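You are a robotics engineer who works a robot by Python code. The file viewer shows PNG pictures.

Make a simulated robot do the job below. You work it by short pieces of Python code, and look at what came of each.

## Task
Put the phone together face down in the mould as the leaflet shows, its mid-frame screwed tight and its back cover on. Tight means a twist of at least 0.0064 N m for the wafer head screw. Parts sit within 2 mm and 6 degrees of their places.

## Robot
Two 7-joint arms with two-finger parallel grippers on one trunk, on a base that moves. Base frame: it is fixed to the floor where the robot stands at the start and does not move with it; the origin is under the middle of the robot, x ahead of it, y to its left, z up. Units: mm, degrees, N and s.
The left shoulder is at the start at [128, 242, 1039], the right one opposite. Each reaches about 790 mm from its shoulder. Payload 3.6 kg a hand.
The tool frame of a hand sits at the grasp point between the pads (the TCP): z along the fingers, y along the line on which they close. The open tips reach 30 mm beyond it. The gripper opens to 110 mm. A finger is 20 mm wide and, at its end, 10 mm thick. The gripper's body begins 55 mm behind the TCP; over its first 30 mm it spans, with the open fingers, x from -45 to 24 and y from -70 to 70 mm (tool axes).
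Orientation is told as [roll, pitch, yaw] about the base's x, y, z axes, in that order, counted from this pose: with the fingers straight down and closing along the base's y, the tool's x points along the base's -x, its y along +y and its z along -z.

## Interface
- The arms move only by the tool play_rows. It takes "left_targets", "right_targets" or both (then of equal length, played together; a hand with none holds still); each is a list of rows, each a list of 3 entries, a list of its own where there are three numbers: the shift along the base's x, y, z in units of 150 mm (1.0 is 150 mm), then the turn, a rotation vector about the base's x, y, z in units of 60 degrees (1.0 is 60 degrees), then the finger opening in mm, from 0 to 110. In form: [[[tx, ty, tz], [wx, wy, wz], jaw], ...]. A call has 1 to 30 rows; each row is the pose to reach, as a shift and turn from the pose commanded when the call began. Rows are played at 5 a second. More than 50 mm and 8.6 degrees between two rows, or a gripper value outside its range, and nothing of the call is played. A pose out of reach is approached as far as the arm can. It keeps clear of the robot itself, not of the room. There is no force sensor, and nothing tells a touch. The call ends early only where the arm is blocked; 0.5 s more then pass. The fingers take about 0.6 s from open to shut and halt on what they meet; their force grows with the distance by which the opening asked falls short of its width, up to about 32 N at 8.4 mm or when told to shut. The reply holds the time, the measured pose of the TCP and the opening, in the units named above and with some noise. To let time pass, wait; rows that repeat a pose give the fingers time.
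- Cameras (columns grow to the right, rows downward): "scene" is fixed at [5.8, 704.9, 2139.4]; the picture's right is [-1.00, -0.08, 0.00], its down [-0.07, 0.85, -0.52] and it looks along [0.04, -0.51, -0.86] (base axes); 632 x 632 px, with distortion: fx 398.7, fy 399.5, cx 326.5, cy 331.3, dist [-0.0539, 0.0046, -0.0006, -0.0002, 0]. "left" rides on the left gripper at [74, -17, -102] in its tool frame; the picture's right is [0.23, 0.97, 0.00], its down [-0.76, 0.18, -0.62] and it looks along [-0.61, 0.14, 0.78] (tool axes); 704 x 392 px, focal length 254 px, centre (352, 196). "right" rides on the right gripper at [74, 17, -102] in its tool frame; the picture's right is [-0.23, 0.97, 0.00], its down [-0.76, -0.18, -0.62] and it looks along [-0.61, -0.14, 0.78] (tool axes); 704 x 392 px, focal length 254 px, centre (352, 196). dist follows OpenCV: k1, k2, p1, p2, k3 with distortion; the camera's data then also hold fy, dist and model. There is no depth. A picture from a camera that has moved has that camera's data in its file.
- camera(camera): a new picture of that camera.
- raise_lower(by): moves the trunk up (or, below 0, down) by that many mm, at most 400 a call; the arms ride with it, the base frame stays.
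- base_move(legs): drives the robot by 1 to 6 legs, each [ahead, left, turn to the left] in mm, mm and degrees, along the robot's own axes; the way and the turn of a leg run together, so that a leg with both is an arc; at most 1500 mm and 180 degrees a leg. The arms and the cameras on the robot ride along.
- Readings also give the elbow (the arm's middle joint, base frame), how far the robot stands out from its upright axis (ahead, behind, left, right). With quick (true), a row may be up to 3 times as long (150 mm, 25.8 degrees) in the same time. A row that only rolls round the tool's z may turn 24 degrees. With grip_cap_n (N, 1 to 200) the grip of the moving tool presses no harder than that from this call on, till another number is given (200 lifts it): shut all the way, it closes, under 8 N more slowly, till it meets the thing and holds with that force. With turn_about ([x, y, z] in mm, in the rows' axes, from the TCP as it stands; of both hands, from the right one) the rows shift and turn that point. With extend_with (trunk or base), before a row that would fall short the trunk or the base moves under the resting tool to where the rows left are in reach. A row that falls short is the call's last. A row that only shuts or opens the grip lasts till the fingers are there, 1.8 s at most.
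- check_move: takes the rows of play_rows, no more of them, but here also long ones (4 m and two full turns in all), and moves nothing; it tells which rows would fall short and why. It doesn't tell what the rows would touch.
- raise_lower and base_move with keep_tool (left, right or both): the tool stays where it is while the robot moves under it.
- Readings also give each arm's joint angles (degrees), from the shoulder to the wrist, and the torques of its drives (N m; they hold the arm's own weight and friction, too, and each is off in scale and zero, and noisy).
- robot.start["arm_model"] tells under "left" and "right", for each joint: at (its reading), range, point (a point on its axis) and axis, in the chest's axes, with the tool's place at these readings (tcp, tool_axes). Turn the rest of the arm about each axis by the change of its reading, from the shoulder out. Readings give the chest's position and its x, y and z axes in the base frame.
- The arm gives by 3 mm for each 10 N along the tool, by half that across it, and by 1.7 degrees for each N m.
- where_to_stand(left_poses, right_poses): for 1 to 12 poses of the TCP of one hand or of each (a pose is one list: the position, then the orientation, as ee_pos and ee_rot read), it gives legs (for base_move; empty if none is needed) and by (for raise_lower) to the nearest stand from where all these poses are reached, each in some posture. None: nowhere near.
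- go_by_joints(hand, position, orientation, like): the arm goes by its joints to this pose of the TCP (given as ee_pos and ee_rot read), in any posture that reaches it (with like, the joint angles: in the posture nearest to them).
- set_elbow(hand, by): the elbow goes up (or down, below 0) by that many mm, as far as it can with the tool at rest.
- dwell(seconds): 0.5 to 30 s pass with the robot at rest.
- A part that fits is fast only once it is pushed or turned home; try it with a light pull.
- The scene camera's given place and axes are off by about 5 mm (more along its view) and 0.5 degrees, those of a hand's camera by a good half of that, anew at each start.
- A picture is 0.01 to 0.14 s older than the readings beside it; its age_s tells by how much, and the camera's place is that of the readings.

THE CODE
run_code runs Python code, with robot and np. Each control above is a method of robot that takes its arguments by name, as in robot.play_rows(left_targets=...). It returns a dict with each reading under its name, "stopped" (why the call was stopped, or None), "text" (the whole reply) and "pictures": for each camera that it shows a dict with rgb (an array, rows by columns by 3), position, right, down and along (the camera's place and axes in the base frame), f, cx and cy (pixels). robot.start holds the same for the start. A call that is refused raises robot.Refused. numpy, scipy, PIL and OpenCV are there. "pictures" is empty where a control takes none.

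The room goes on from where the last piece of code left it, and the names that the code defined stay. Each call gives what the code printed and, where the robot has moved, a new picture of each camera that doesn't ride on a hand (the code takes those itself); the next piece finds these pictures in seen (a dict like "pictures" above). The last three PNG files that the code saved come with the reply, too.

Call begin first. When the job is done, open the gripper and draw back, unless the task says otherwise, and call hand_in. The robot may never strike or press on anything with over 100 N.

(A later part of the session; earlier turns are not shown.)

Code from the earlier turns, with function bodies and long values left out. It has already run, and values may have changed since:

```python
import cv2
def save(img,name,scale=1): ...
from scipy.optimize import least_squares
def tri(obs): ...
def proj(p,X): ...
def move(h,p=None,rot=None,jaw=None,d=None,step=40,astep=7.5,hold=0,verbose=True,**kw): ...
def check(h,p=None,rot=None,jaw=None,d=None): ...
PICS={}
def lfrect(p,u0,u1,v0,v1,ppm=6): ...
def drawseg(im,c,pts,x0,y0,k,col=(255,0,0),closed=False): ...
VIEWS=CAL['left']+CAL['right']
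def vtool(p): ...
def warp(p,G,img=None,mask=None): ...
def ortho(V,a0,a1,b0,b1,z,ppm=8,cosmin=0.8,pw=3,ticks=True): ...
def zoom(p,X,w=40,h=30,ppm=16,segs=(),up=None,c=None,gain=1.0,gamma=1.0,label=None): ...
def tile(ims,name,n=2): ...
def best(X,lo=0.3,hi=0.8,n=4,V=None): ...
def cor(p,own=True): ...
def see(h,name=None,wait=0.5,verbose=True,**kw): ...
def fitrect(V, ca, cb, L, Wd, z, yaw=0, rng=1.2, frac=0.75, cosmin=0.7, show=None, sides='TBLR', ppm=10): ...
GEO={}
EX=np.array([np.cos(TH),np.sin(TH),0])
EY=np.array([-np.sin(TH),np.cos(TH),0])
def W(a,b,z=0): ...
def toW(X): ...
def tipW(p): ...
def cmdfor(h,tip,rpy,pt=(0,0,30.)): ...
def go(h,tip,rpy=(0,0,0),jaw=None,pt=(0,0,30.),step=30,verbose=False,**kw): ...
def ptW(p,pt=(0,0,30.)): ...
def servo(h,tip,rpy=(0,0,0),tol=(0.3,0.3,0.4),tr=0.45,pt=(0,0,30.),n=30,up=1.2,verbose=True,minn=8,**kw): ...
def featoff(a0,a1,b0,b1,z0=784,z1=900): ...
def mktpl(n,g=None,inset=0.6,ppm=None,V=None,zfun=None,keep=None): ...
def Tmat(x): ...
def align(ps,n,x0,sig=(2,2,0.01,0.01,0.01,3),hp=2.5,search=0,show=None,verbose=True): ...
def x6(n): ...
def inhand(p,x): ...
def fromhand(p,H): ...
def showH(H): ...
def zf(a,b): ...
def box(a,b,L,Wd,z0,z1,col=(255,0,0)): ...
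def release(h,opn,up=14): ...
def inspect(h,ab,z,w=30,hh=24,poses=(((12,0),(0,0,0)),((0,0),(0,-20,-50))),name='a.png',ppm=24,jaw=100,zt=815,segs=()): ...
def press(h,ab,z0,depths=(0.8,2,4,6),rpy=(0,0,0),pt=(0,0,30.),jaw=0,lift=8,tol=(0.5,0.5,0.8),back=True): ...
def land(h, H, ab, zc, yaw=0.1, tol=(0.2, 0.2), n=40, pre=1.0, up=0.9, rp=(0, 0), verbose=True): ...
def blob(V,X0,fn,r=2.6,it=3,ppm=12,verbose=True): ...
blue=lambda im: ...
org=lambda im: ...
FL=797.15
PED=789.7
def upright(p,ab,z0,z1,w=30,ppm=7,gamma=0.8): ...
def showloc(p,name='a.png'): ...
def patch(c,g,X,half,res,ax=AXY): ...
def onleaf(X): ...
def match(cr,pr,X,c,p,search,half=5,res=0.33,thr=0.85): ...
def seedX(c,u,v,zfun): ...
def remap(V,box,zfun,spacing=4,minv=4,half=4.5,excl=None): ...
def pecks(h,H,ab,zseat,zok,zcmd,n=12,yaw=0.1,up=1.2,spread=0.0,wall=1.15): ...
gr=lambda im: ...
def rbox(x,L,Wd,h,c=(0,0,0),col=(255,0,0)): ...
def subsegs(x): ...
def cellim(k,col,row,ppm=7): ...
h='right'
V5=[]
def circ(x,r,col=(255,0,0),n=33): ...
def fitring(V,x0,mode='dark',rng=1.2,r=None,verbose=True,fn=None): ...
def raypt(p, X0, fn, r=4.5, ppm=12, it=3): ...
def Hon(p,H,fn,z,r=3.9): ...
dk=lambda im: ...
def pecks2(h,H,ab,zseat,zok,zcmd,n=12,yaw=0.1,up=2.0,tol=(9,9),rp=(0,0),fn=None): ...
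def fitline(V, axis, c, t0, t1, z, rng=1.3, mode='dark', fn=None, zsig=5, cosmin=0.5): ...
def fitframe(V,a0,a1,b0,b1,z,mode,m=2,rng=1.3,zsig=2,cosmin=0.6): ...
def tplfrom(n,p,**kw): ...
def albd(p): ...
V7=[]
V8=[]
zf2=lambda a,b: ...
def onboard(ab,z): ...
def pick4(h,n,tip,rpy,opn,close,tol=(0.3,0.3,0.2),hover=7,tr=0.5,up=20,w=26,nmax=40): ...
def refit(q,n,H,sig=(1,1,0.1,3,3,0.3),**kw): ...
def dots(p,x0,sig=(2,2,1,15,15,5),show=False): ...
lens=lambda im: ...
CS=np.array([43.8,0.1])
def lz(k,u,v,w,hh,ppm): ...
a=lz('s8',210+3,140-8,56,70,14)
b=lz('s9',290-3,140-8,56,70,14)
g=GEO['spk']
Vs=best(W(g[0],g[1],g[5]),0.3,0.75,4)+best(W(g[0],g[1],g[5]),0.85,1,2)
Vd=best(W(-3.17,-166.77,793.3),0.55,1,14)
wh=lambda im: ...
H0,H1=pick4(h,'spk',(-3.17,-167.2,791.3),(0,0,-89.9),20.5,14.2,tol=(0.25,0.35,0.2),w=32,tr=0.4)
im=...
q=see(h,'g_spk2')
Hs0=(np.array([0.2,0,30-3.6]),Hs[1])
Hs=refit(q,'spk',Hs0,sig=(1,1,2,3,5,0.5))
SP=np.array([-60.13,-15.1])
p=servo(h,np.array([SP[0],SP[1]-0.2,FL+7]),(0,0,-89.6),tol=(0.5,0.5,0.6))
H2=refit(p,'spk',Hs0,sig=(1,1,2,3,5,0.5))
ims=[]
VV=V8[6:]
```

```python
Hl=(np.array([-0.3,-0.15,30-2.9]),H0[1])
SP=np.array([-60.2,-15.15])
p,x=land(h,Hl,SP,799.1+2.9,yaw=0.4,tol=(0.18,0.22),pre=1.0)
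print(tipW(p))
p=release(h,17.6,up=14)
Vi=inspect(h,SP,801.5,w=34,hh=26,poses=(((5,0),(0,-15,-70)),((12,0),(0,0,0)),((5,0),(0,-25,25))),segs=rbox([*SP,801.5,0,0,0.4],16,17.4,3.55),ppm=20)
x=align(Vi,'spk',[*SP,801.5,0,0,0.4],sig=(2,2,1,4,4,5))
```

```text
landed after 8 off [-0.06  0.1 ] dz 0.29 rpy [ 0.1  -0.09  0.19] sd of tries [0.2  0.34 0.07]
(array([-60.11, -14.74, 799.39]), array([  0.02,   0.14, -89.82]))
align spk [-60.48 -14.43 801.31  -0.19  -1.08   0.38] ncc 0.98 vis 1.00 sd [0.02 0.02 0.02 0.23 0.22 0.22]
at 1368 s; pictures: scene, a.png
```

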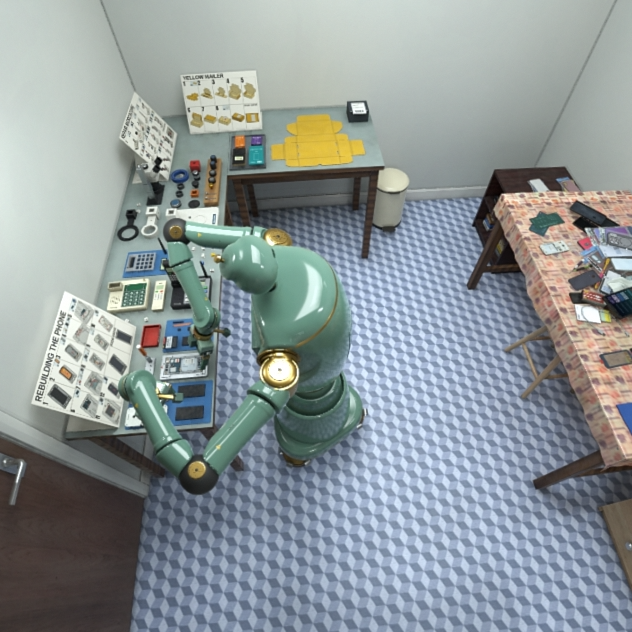

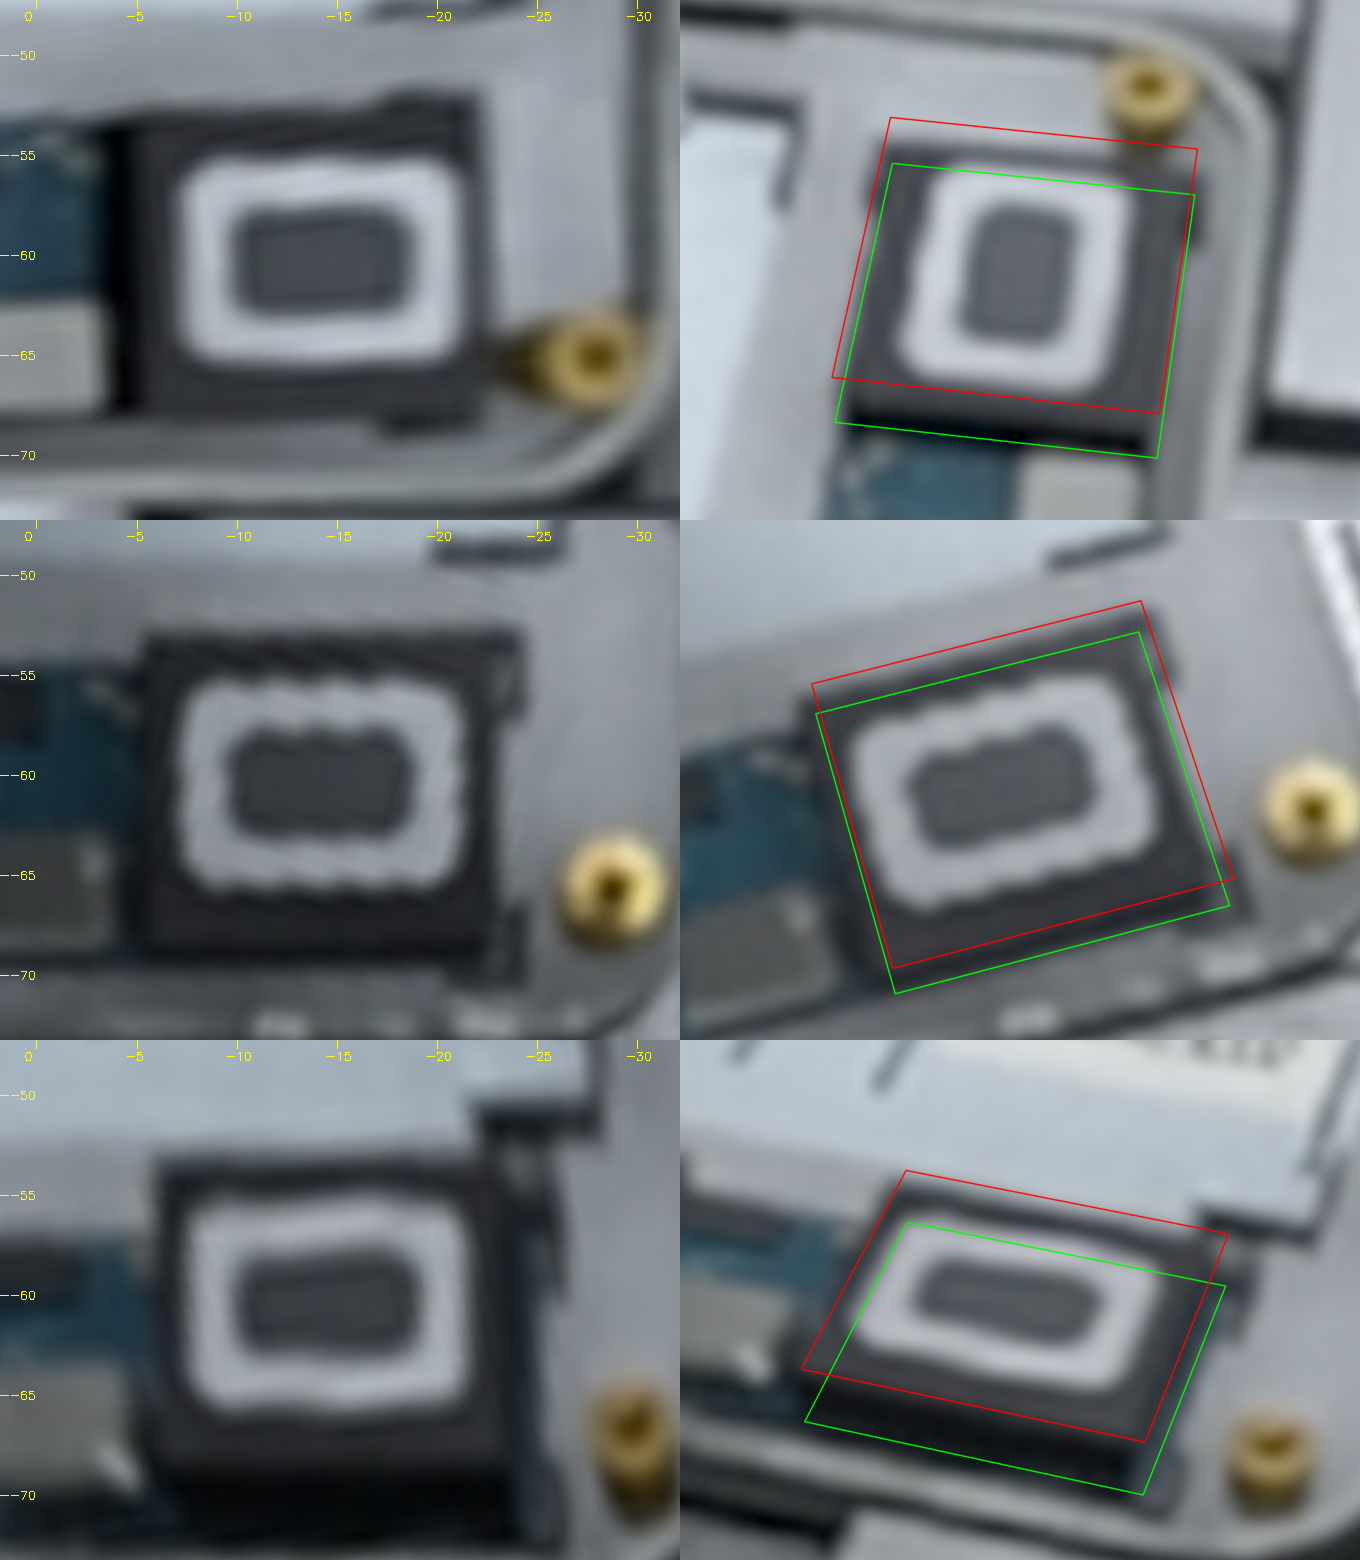

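```python
def fuse(keys,u,v,w,hh,ppm):
    ims=[lz(k,u,v,w,hh,ppm).astype(np.float32) for k in keys];ref=cv2.cvtColor(ims[0],cv2.COLOR_RGB2GRAY);acc=[ims[0]]
    for im in ims[1:]:
        M=np.eye(2,3,dtype=np.float32)
        try:
            g=cv2.cvtColor(im,cv2.COLOR_RGB2GRAY)
            sft,_=cv2.phaseCorrelate(cv2.GaussianBlur(ref-ref.mean(),(0,0),6),cv2.GaussianBlur(g-g.mean(),(0,0),6));M[:,2]=sft
            cc,M=cv2.findTransformECC(ref,g,M,cv2.MOTION_AFFINE,(3,100,1e-5),None,5);print('cc %.2f'%cc,end=' ')
            if cc>0.93: im=cv2.warpAffine(im,M,ref.shape[::-1],flags=cv2.INTER_CUBIC|cv2.WARP_INVERSE_MAP,borderMode=cv2.BORDER_REPLICATE);acc.append(im*(ims[0].mean()/im.mean()))
        except Exception as e: print('x',end=' ')
    A=np.mean(acc,0);A=A+1.0*(A-cv2.GaussianBlur(A,(0,0),ppm*0.6));print(len(acc))
    return np.clip(A*1.3,0,255).astype(np.uint8)
A8=fuse(['s8','s7','s9','s11','s6'],202,117,36,20,40);A9=fuse(['s9','s10','s8','s13','s7'],281.5,115.5,36,20,40)
save(np.vstack([A8,A9]),'a.png')
```

```text
cc 0.44 x cc 0.47 x 1
cc 0.32 cc 0.53 x x 1
at 1368 s; pictures: a.png
```

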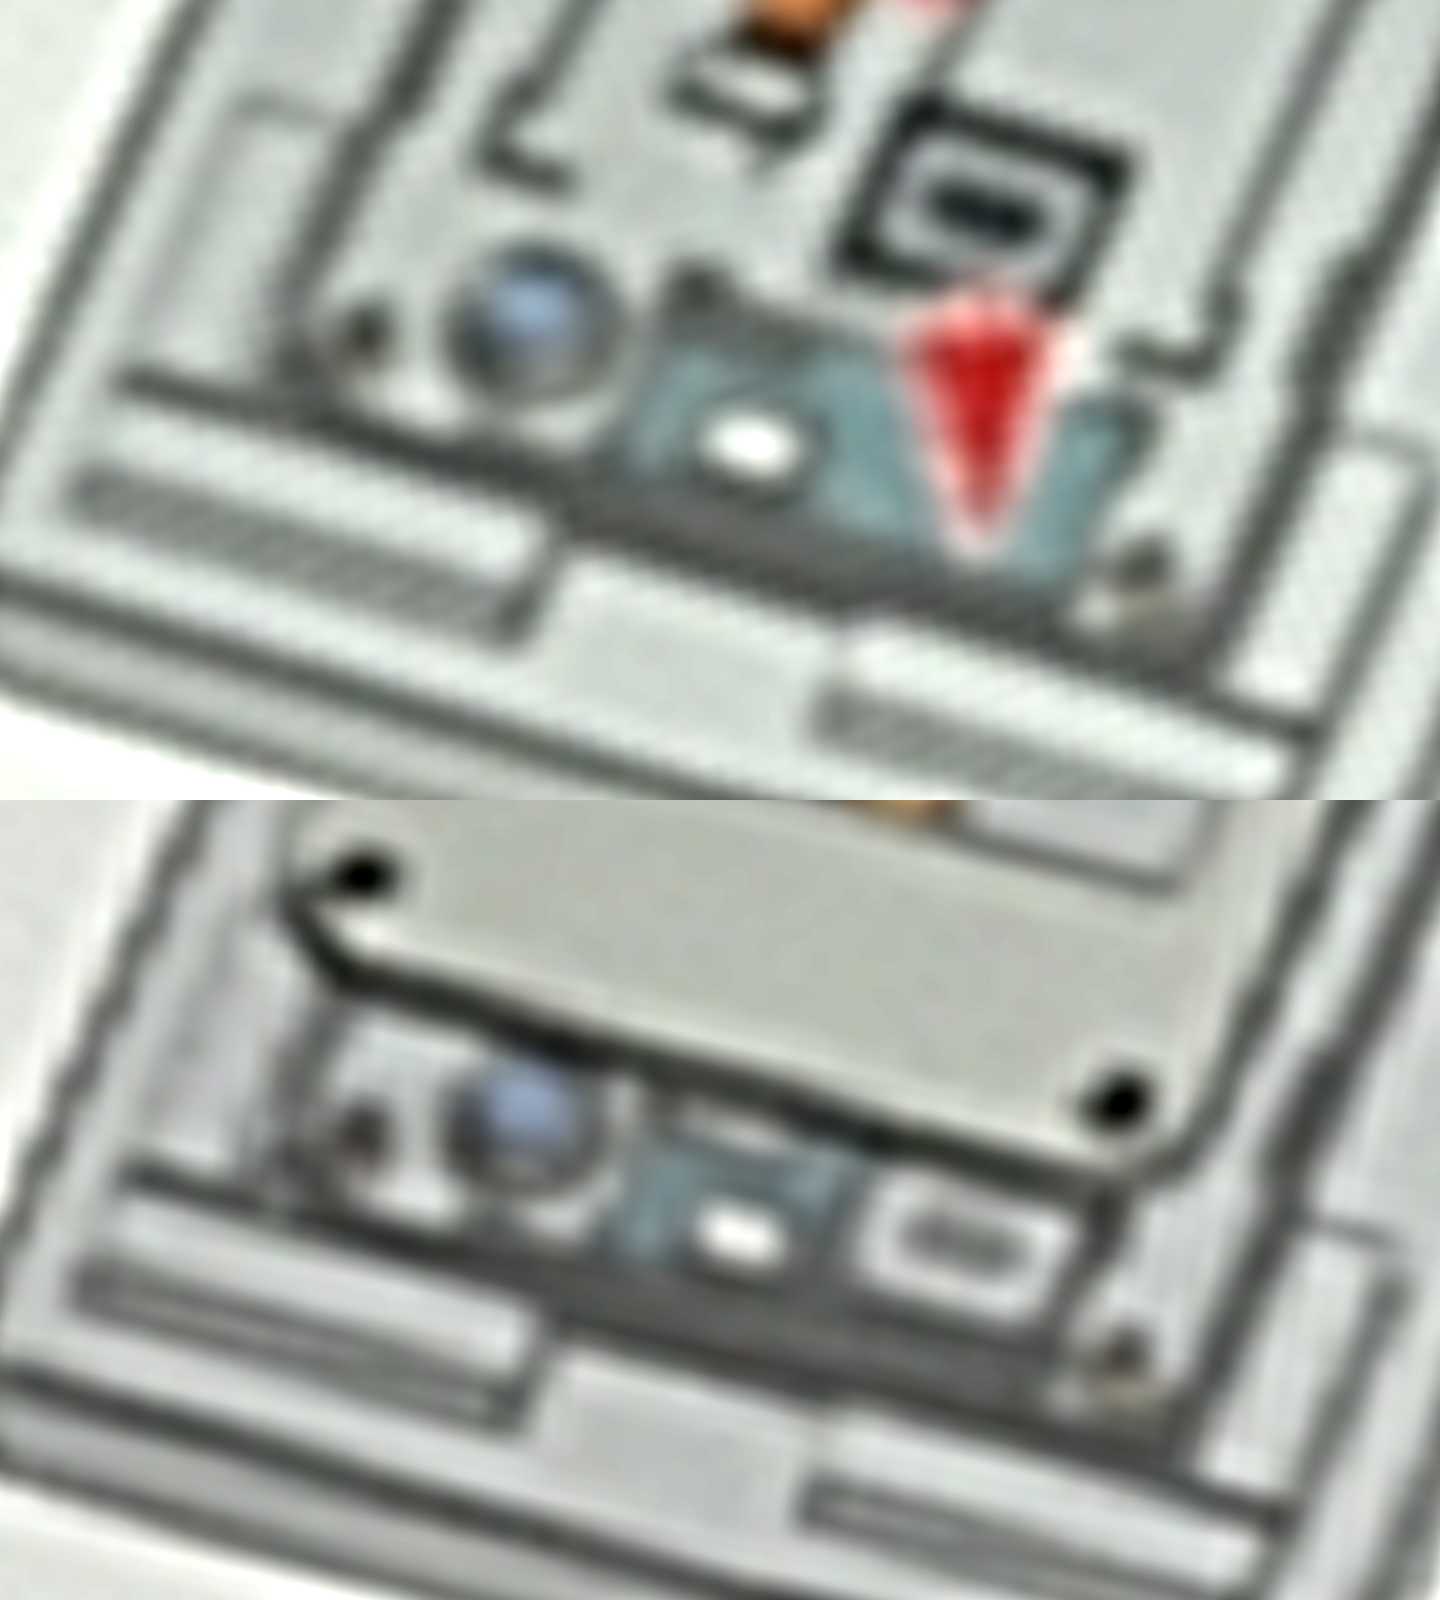

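```python
featoff(-69,-51,-25,-5,797,806)
go(h,(-50.5,-23.5,815),(0,0,0.3),jaw=40)
pt=(0,20,30)
p=servo(h,np.array([-50.6,-3.2,FL+5.2]),(0,0,0.3),pt=pt,tol=(0.4,0.5,0.6))
p=servo(h,np.array([-50.6,-3.6,FL+2.3]),(0,0,0.3),pt=pt,tol=(0.5,0.6,0.5))
xs=align(p,'spk',[-60.48,-14.43,801.31,0,0,0.38],sig=(2,2,0.01,0.01,0.01,5));x00=xs.copy()
for bb in(-4.8,-5.4,-5.9,-6.3,-6.7,-7.1,-7.5,-7.9):
    go(h,(-50.6,bb,FL+2.3),(0,0,0.3),pt=pt,step=0.5);p=see(h,verbose=False);print(ptW(p,pt),p['gap'])
    xs=align(p,'spk',xs,sig=(2,2,0.01,0.01,0.01,5))
    if xs[1]-x00[1]<-0.8: break
save(zoom(p,W(*xs[:3]),36,30,22,gamma=0.6),'a.png')
go(h,(-50.6,bb+2.5,FL+2.6),(0,0,0.3),pt=pt,step=1)
go(h,(-50.6,bb+2.5,FL+16),(0,0,0.3),pt=pt,step=4)
```

```text
servo right tries 6 ok True at [-50.35  -2.82 802.71] err [0.25 0.38 0.36] rot [0.18 0.18 0.  ] gap 40.1 n 32 sd [0.05 0.05 0.06]
servo right tries 1 ok True at [-50.94  -3.62 799.22] err [-0.34 -0.02 -0.23] rot [ 0.17  0.16 -0.  ] gap 40.1 n 29 sd [0.05 0.05 0.06]
align spk [-60.56 -14.32 801.31   0.     0.     0.19] ncc 0.99 vis 1.00 sd [0.02 0.03 0.01 0.01 0.01 0.34]
[-50.58  -4.52 799.77] 40.1
align spk [-60.57 -14.34 801.31   0.     0.     0.42] ncc 0.99 vis 1.00 sd [0.02 0.03 0.01 0.01 0.01 0.33]
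[-50.15  -5.42 799.22] 40.1
align spk [-60.52 -14.47 801.31   0.     0.     0.28] ncc 0.99 vis 1.00 sd [0.02 0.03 0.01 0.01 0.01 0.34]
[-50.77  -6.2  799.78] 40.1
align spk [-60.6  -15.26 801.31   0.     0.     0.23] ncc 0.99 vis 1.00 sd [0.02 0.03 0.01 0.01 0.01 0.34]
at 1383 s; pictures: scene, a.png
```

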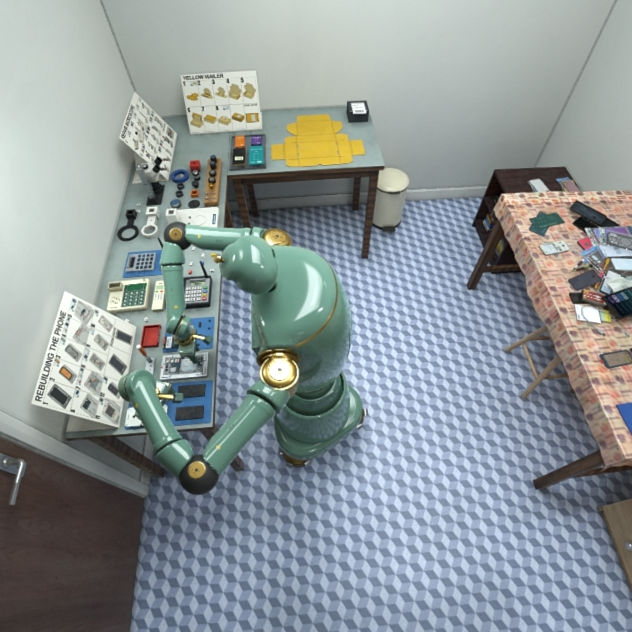

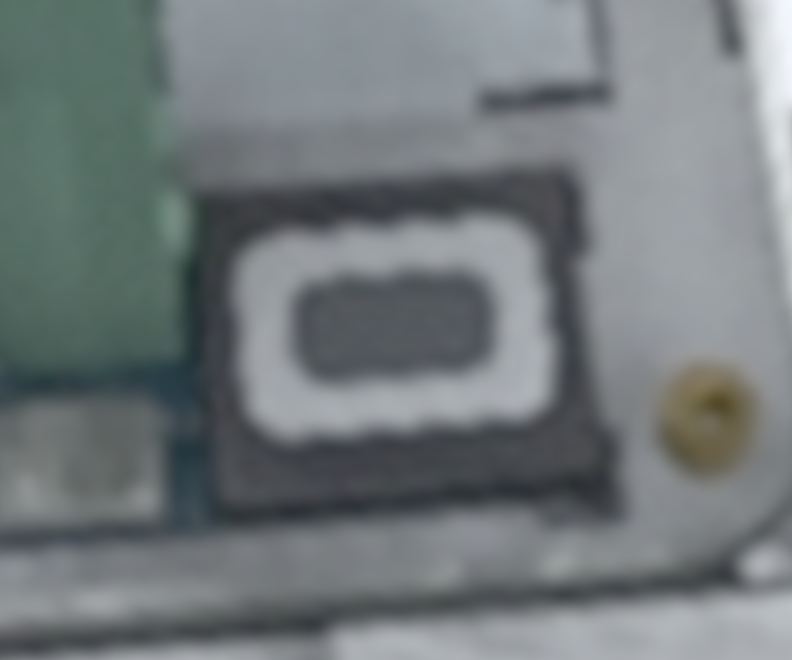

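```python
go(h,(-59,-15.5,818),(0,0,0),jaw=40);go(h,(-59,-15.5,816),(0,0,0),jaw=0)
w=press(h,(-59.5,-15.6),801.3,depths=(0.8,2,3.5),tol=(0.6,0.5,0.8))
go(h,(-59,-15.5,840),(0,0,0),jaw=0)
go(h,(0,-187,840),(0,0,0),jaw=90)
VF=[]
for tip,r_ in[((10,-187,803),(0,0,0)),((-5,-187,806),(0,-25,0)),((35,-187,804),(0,5,0)),((70,-187,803),(0,0,0)),((55,-187,806),(0,-25,0)),((55,-187,808),(0,-20,-50)),((50,-185,808),(0,-20,-90)),((5,-185,808),(0,-20,-90)),((0,-187,808),(0,-20,-50)),((0,-187,808),(0,-20,30))]:
    go(h,tip,r_,jaw=90);VF.append(see(h))
save(np.hstack([ortho(VF,-16,70,-206,-174,z,18,cosmin=0.7) for z in(783.2,785.6)]),'a.png')
```

```text
press 0.8 [-59.7  -15.14] z-FL 4.78 rpy [ 0.18  0.16 -0.22]
  press 2.0 [-59.66 -15.27] z-FL 4.57 rpy [ 0.28  0.14 -0.2 ]
  press 3.5 [-59.58 -15.33] z-FL 4.42 rpy [ 0.31  0.11 -0.2 ]
  eased [-59.67 -15.18] z-FL 4.72
see tip [  10.66 -186.23  802.31] rpy [ 0.49  0.25 -0.29] | read [  11.03 -187.21  802.5 ] gap 90.3 | n 23 e 0.54 [0.15 0.12 0.21]
see tip [  -5.48 -186.69  806.74] rpy [ -0.16 -25.89  -0.79] | read [  -4.77 -188.07  806.84] gap 90.3 | n 7 e 0.21 [0.41 0.17 0.34]
see tip [  35.81 -186.11  805.  ] rpy [ 0.16  5.07 -0.15] | read [  35.95 -187.23  805.41] gap 90.3 | n 20 e 0.31 [0.1  0.09 0.24]
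see tip [  69.32 -187.42  804.06] rpy [ 0.41  0.43 -0.12] | read [  69.5  -187.89  805.1 ] gap 90.3 | n 41 e 0.54 [0.09 0.09 0.17]
see tip [  53.63 -186.09  807.24] rpy [ -0.56 -24.83  -0.25] | read [  55.15 -186.53  806.87] gap 90.3 | n 28 e 0.40 [0.19 0.11 0.28]
see tip [  54.44 -186.32  807.34] rpy [  0.09 -20.1  -50.18] | read [  54.11 -187.38  807.23] gap 90.3 | n 33 e 0.30 [0.07 0.04 0.08]
see tip [  50.19 -184.97  807.26] rpy [  0.47 -20.09 -90.12] | read [  50.97 -185.29  807.11] gap 90.3 | n 19 e 0.37 [0.06 0.14 0.21]
see tip [   5.42 -184.29  807.03] rpy [ -0.06 -19.81 -90.01] | read [   5.81 -184.    808.11] gap 90.3 | n 20 e 0.15 [0.06 0.07 0.15]
see tip [  -0.75 -186.16  808.  ] rpy [ -0.09 -19.96 -50.12] | read [  -0.81 -186.12  807.61] gap 90.3 | n 62 e 0.24 [0.07 0.03 0.08]
see tip [  -0.03 -186.17  807.88] rpy [  0.15 -19.69  29.65] | read [   0.05 -185.3   808.37] gap 90.3 | n 30 e 0.43 [0.3  0.15 0.32]
at 1413 s; pictures: scene, a.png
```

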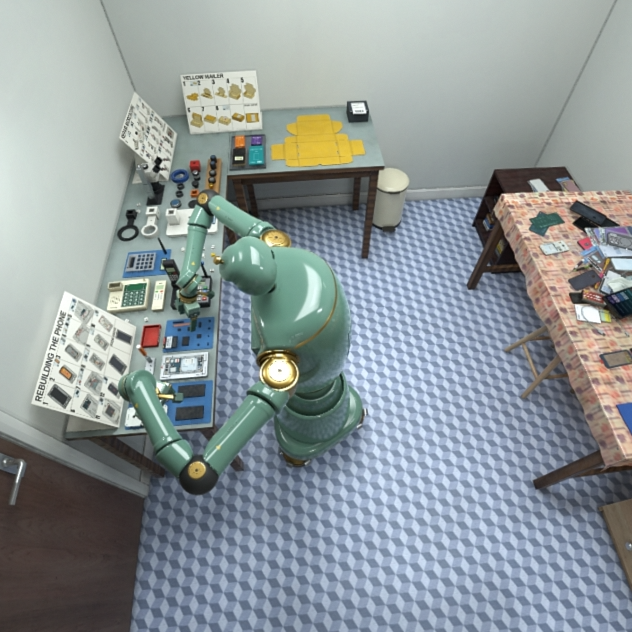

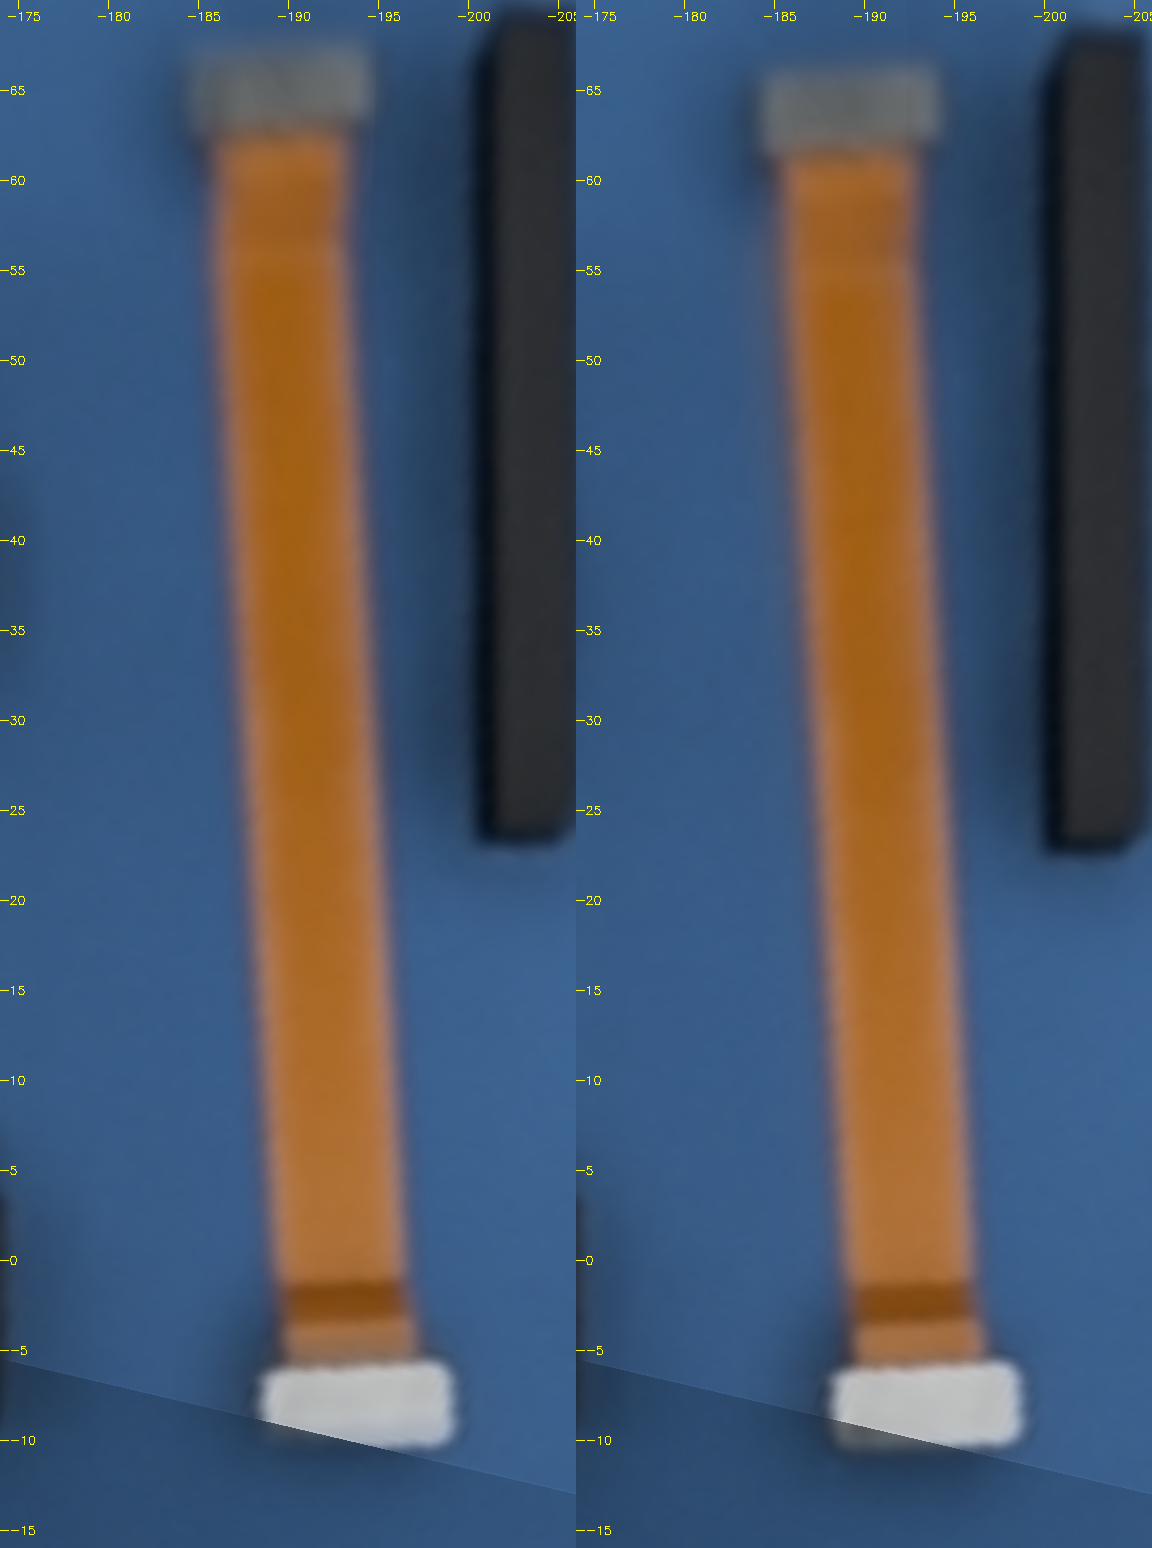

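```python
go(h,(0,-187,830),(0,0,0),jaw=90)
print(check(h,*cmdfor(h,(-8,-193,806),(0,0,-170))))
for tip,r_ in[((0,-190,812),(0,-10,-125)),((0,-190,806),(0,0,-177)),((-10,-190,806),(0,-20,-177)),((40,-190,808),(0,-20,-177)),((0,-190,810),(0,-20,-220))]:
    go(h,tip,r_,jaw=90);VF.append(see(h))
zf3=lambda a,b:(785 if b<-60 else zf2(a,b))
remap([p for p in VF if p['loc'][0]>12],(-110,120,-260,-55),zf3,excl=lambda a,b:(-14<a<72 and -200<b<-182))
tile([zoom(VF[i],W(*c),30,24,18,gamma=0.8) for c,I in(((-6,-193.5,784.5),(1,7,8,9,12,14)),((62,-189.3,784.5),(4,5,6))) for i in I],'a.png',3)
```

```text
every row is in reach
None
see tip [  -0.32 -189.46  811.82] rpy [   0.42  -10.16 -125.04] | read [  -0.26 -190.19  811.96] gap 90.3 | n 14 e 0.35 [0.15 0.18 0.36]
see tip [  -0.54 -190.46  805.32] rpy [  -0.17    0.05 -177.1 ] | read [  -1.69 -191.77  805.5 ] gap 90.3 | n 53 e 0.28 [0.06 0.07 0.15]
see tip [ -10.22 -188.91  805.05] rpy [  -0.39  -19.62 -176.91] | read [ -11.26 -190.77  806.53] gap 90.3 | n 33 e 0.32 [0.09 0.07 0.13]
see tip [  39.63 -189.15  807.44] rpy [  -0.22  -20.16 -176.96] | read [  40.67 -189.73  808.31] gap 90.3 | n 29 e 0.32 [0.16 0.08 0.22]
see tip [   1.43 -188.87  810.39] rpy [  0.64 -20.   139.79] | read [   2.23 -189.77  809.89] gap 90.3 | n 28 e 0.35 [0.25 0.18 0.34]
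BA2 feats 118 new 9 obs 477 med 0.223 90% 1.08
BA2 feats 117 new 8 obs 476 med 0.221 90% 1.1
added 4 dropped 17
at 1426 s; pictures: scene, a.png
```

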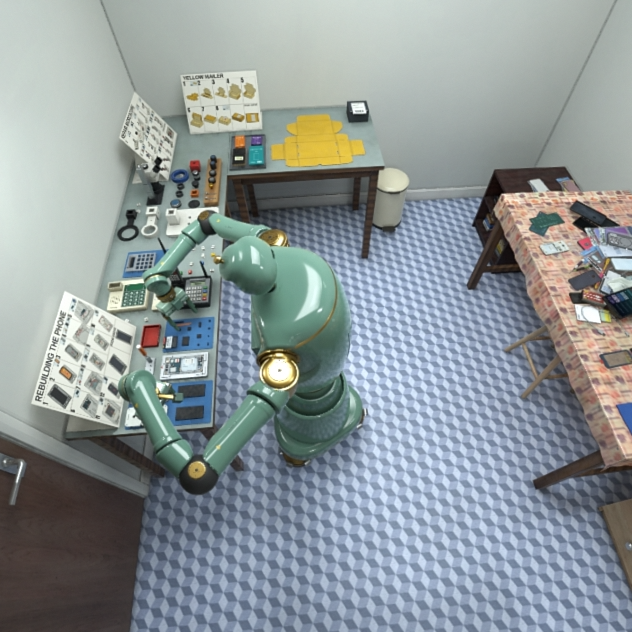

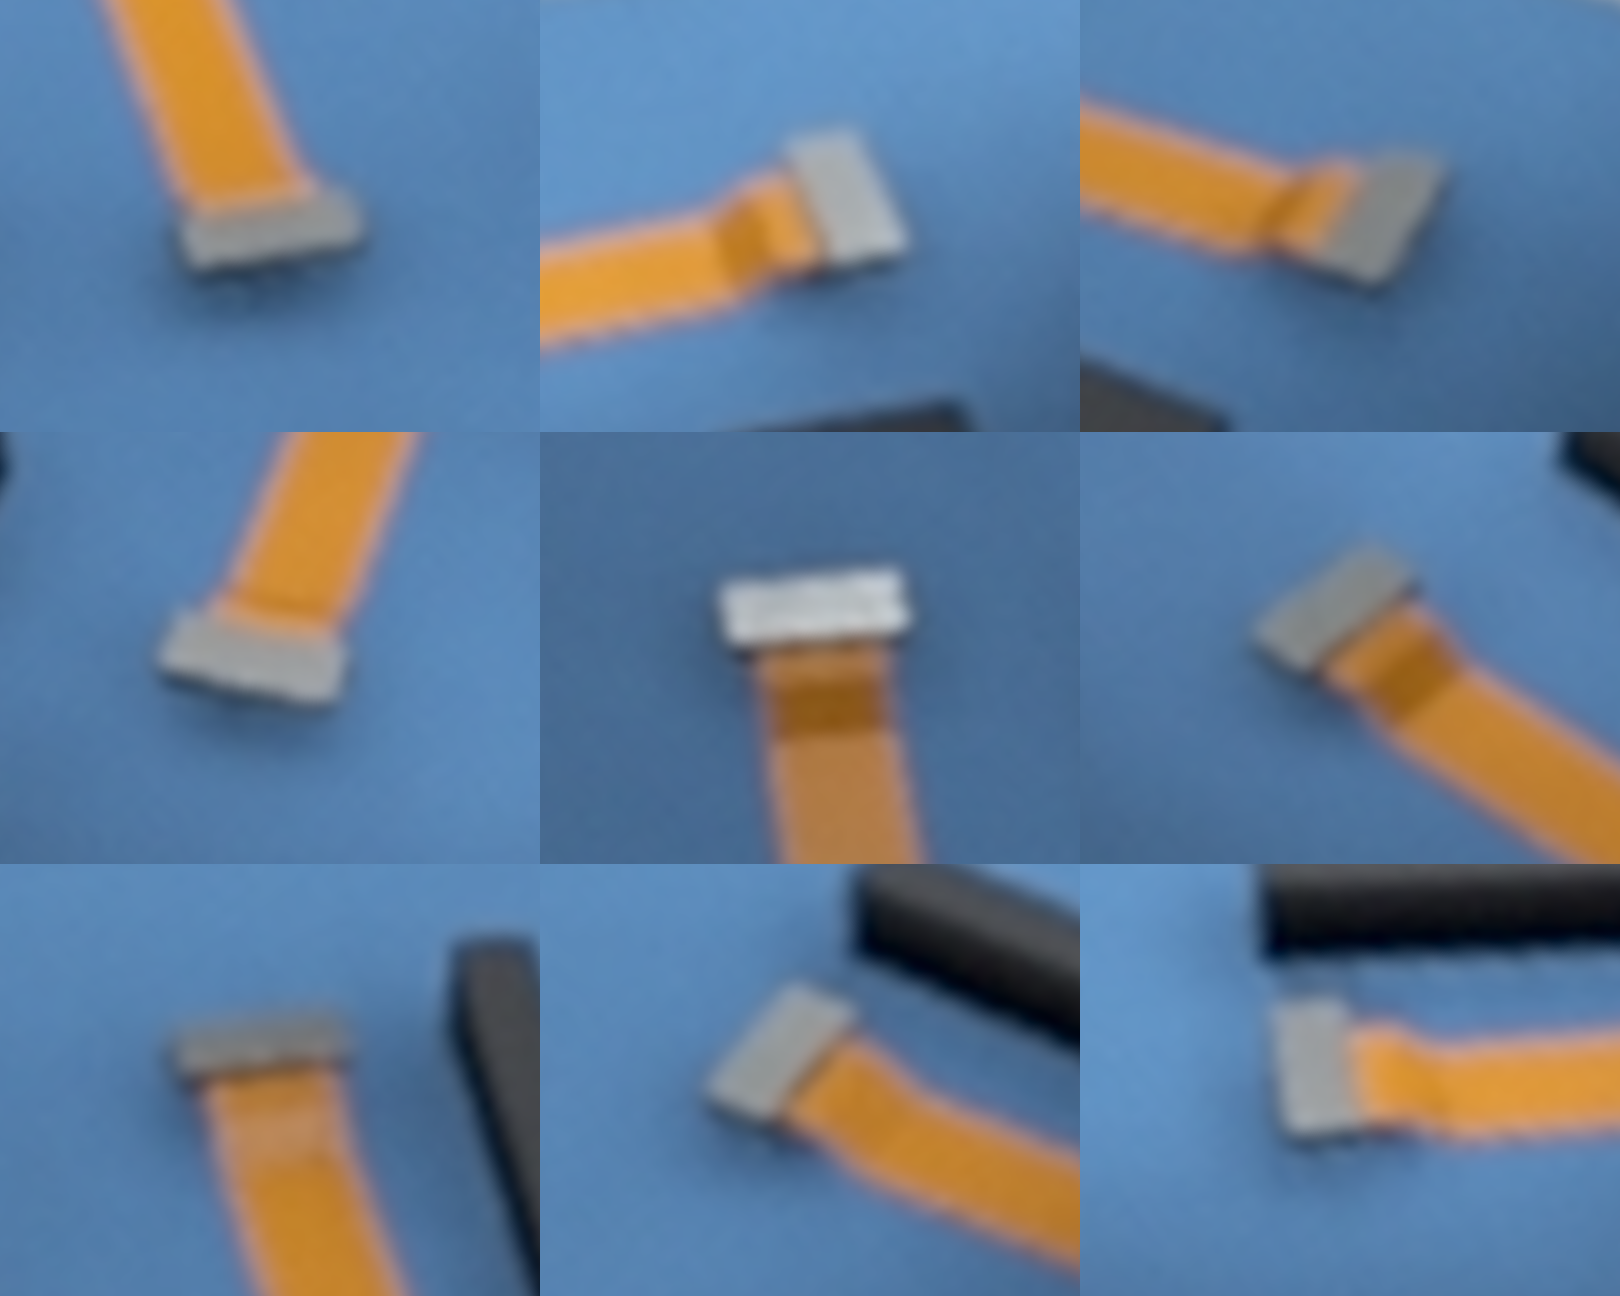

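```python
mn=lambda im:np.minimum(im[...,0],im[...,2])-0.5*im[...,1]
def plugpos(V,X0,r=7,it=3,ppm=10,fn=mn,verbose=True):
    X=np.array(X0,float)
    for k in range(it):
        ob=[]
        for p in V:
            c=cor(p);d=c['position']-X
            if d[2]/np.linalg.norm(d)<0.55: continue
            s_=np.arange(-r,r+.01,1/ppm);G=X+s_[:,None,None]*EX*0.6+s_[None,:,None]*EY
            im,m,_,_=warp(p,G)
            if m.mean()<0.99: continue
            g=fn(im);lo,hi=np.percentile(g,[30,85]);g=np.clip((g-lo)/(hi-lo)-0.4,0,0.2)
            ob.append((c,*proj(c,(G*g[...,None]).sum((0,1))/g.sum())))
        X,e=tri(ob)
    if verbose: print(toW(X),'res',np.round(e,2),len(ob))
    return toW(X)
PA=plugpos(VF,W(-8,-193.5,785.5));PB=plugpos(VF,W(64,-189.3,785.5))
PA0=plugpos(best(W(-8,-193.5,785.5),0.55,1,10),W(-8,-193.5,785.5));PB0=plugpos(best(W(64,-189.3,785.5),0.55,1,10),W(64,-189.3,785.5))
print(np.linalg.norm((PB-PA)[:2]),np.degrees(np.arctan2(*(PB-PA)[1::-1])),np.linalg.norm((PB0-PA0)[:2]),np.degrees(np.arctan2(*(PB0-PA0)[1::-1])))
sk=lambda im:im[...,0]-im[...,2]-0.0*im[...,1]
SA=plugpos(V8[6:]+V5,W(-55,3.9,798.2),r=6,fn=lambda im:-im[...,2]);SB=plugpos(V8[:6]+V7,W(16.7,4,798.2),r=6,fn=lambda im:-im[...,2])
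```

```text
[  -7.68 -193.19  786.03] res [0.09 0.3  0.14 0.35 0.19 0.15 0.23 0.13 0.21 0.16 0.18 0.35 0.55] 13
[  63.45 -189.1   786.01] res [0.25 0.27 0.4  0.15 0.2  0.09 0.24 0.25 0.22 0.2  0.39] 11
[  -7.63 -193.07  786.18] res [0.08 0.22 0.03 0.16 0.07 0.15 0.21 0.27 0.14 0.5 ] 10
[  63.36 -189.14  785.92] res [0.03 0.14 0.04 0.14 0.11 0.25 0.07 0.31 0.09 0.16] 10
71.25039921130309 3.2959003116795884 71.10505171856943 3.167713041505512
[-54.56   5.11 797.53] res [0.48 0.27 0.44 0.11 0.29 0.22 0.28 0.06 0.17 0.15] 10
[ 16.49   4.23 797.81] res [0.55 0.4  0.14 0.5  0.33 0.25 0.27 0.31 0.33 0.54 0.41] 11
at 1426 s; pictures: none, as the robot has not moved
```

```python
PA=np.array([-7.66,-193.13,786.1]);PB=np.array([63.4,-189.12,785.95]);FY=3.23
featoff(-14,72,-199,-182,780,788)
go(h,(PA[0],PA[1],812),(0,0,-180+FY),jaw=90)
go(h,(PA[0],PA[1],802),(0,0,-180+FY),jaw=15)
p=servo(h,np.array([PA[0],PA[1],791.5]),(0,0,-180+FY),tol=(0.6,0.6,0.8),tr=0.6)
p=servo(h,np.array([PA[0],PA[1],783.8]),(0,0,-180+FY),tol=(0.6,0.25,0.25),tr=0.35,n=40);PICS['g_flex0']=p
def flexsegs(x):
    # x: pose of plug A's top centre
    return rbox(x,4.5,10,0)+rbox(x,4.5,10,0,c=(71.2,0,0))+rbox(x,55.5,7,0,c=(34.5,0,-2.9),col=(0,255,0))
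xF=np.array([*PA,0,0,FY])
def showflex(p,x,name='a.png'):
    im=cv2.resize(p['rgb'][:260,200:480],None,fx=5,fy=5,interpolation=cv2.INTER_LANCZOS4)
    im=(255*(im/255)**0.7).astype(np.uint8)
    for sg,col in flexsegs(x): drawseg(im,cor(p),sg,200,0,5,col)
    save(im,name)
showflex(p,xF)
```

```text
servo right tries 2 ok True at [  -8.24 -193.17  791.6 ] err [-0.58 -0.04  0.1 ] rot [-0.18  0.17 -0.06] gap 14.5 n 33 sd [0.06 0.13 0.34]
servo right tries 25 ok True at [  -7.92 -193.24  783.87] err [-0.26 -0.11  0.07] rot [-0.13  0.14 -0.05] gap 14.9 n 30 sd [0.06 0.13 0.3 ]
at 1462 s; pictures: scene, a.png
```

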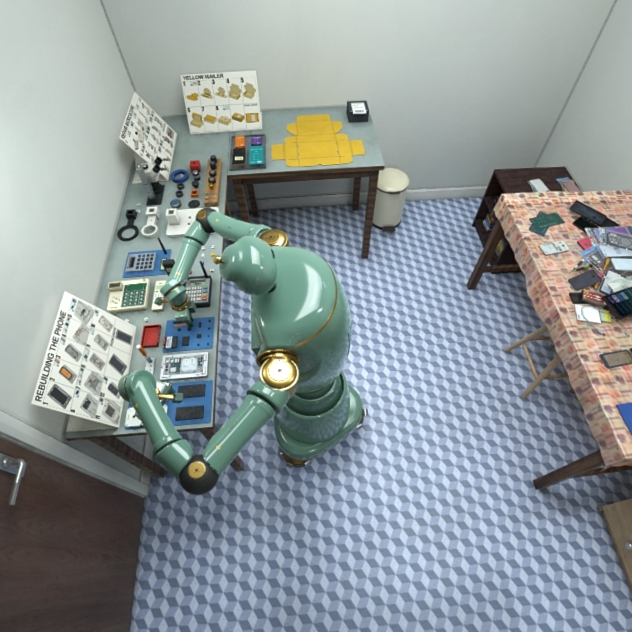

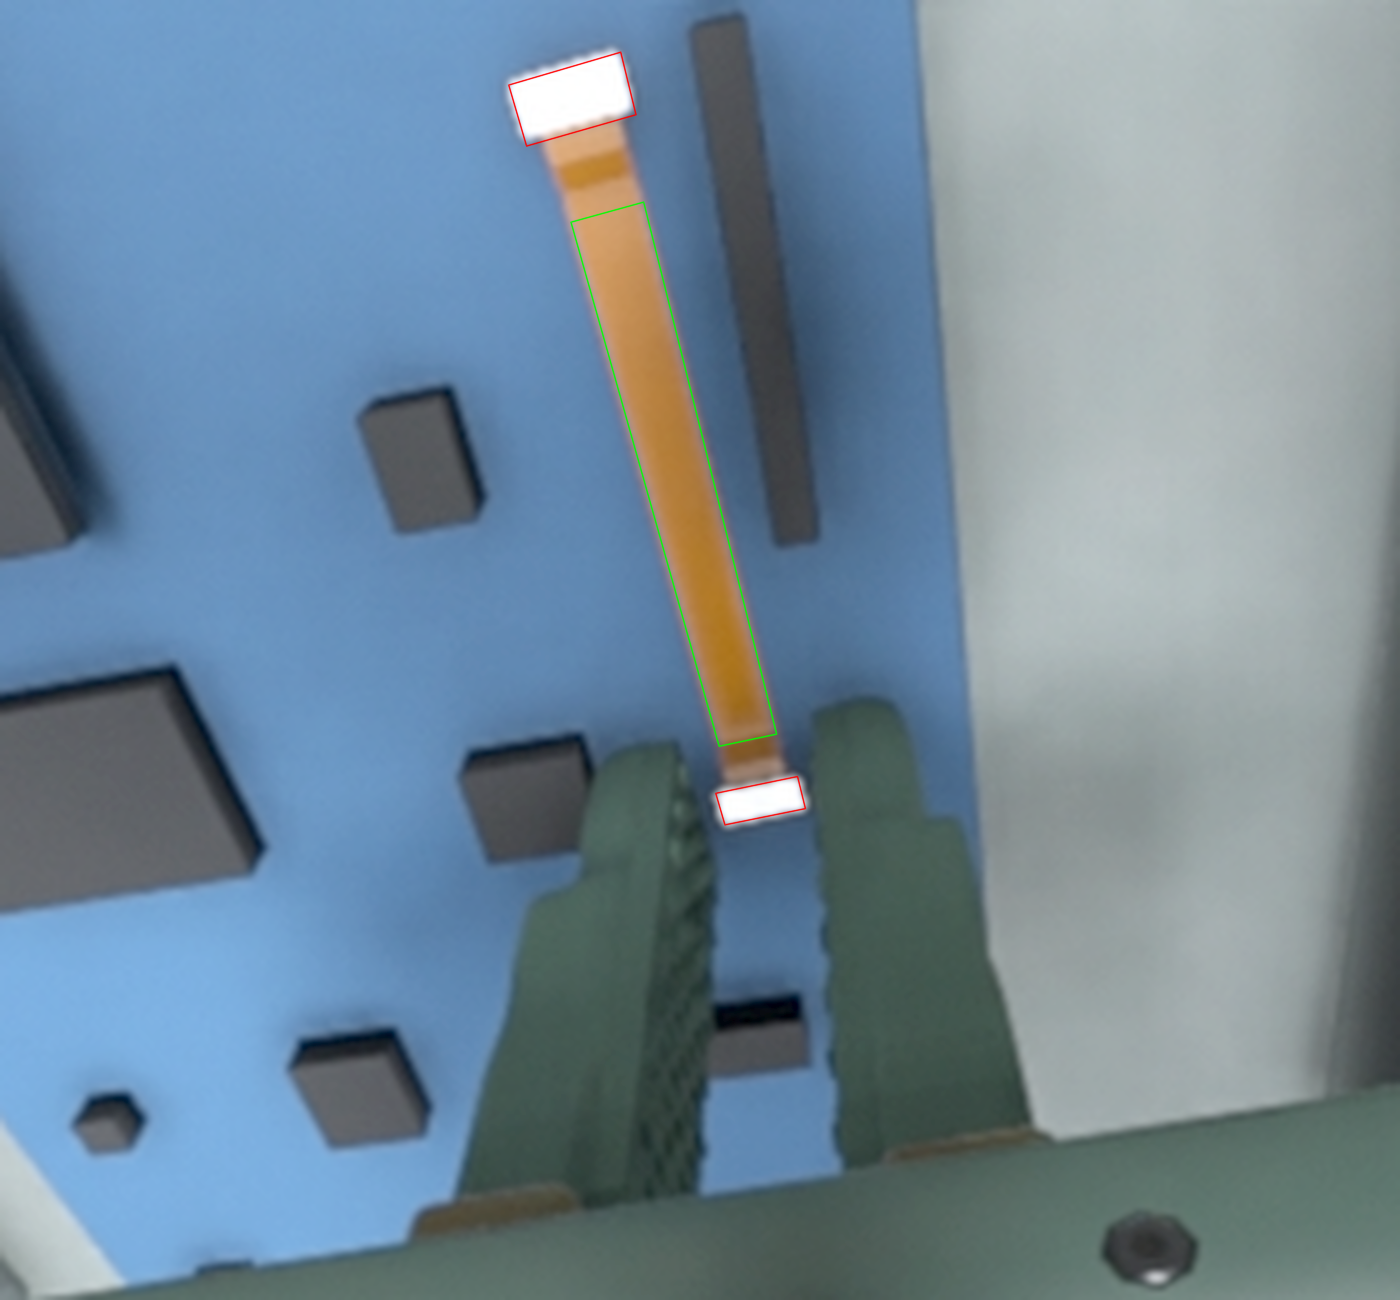

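```python
def flexfit(p,x0,sig=(2,2,2,0.1,2,3),verbose=True):
    x=np.array(x0,float);c=cor(p)
    for it in range(3):
        P,R=Tmat(x);UV=[];D=np.array([[0,0,0],[71.2,0,-0.1]])
        for d in D:
            s_=np.arange(-6.5,6.51,0.1);G=P+R@d+0.55*s_[:,None,None]*R[:,0]+s_[None,:,None]*R[:,1]
            if d[0]==0 and p['gap']<12: G=G[:,40:-30]
            im=warp(p,G)[0];g=im[...,2]*0.6+im[...,0]*0.4;lo,hi=np.percentile(g,[25,85]);g=np.clip((g-lo)/(hi-lo)-0.45,0,0.2)
            UV.append(proj(c,(G*g[...,None]).sum((0,1))/g.sum()))
        UV=np.array(UV);t,Rt=vtool(p);held=p['gap']<12
        def res(y):
            P,R=Tmat(y);X=P+D@R.T;e=proj(c,X)-UV
            if held:
                dd=proj(c,X[0]+R[:,1])-proj(c,X[0]);dd/=np.linalg.norm(dd);e[0]-=dd*(e[0]@dd)
            return np.r_[e.ravel()/0.15,(y-x0)/np.array(sig),((P-t)@Rt[:,1])/0.1 if held else 0]
        o=least_squares(res,x);x=o.x
    P,R=Tmat(x);B=toW(P+R@D[1])
    if verbose: print('flex A',x,'B',B)
    return x,B
x0,B0=flexfit(p,xF,sig=(2,2,2,0.1,0.02,3));H0=inhand(p,x0);showH(H0)
move(h,jaw=0,grip_cap_n=3,hold=3,verbose=False)
q=see(h,'g_flex1');x,B=flexfit(q,x0,sig=(2,2,2,0.1,1,3));Hf=inhand(q,x);showH(Hf)
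showflex(q,x)
```

```text
flex A [  -7.31 -193.16  786.73    0.      0.      3.32] B [  63.77 -189.03  786.63]
in hand [ 0.61 -0.05 -2.86] [   0.09   -0.17 -179.86]
see tip [  -7.98 -193.04  783.81] rpy [   0.08   -0.23 -176.82] | read [  -8.29 -194.86  782.8 ] gap 9.2 | n 31 e 0.22 [0.06 0.13 0.3 ]
flex A [  -6.85 -192.97  787.5     0.     -0.01    4.6 ] B [  64.12 -187.26  787.41]
in hand [ 1.12 -0.   -3.7 ] [   0.08   -0.24 -178.57]
at 1464 s; pictures: scene, a.png
```

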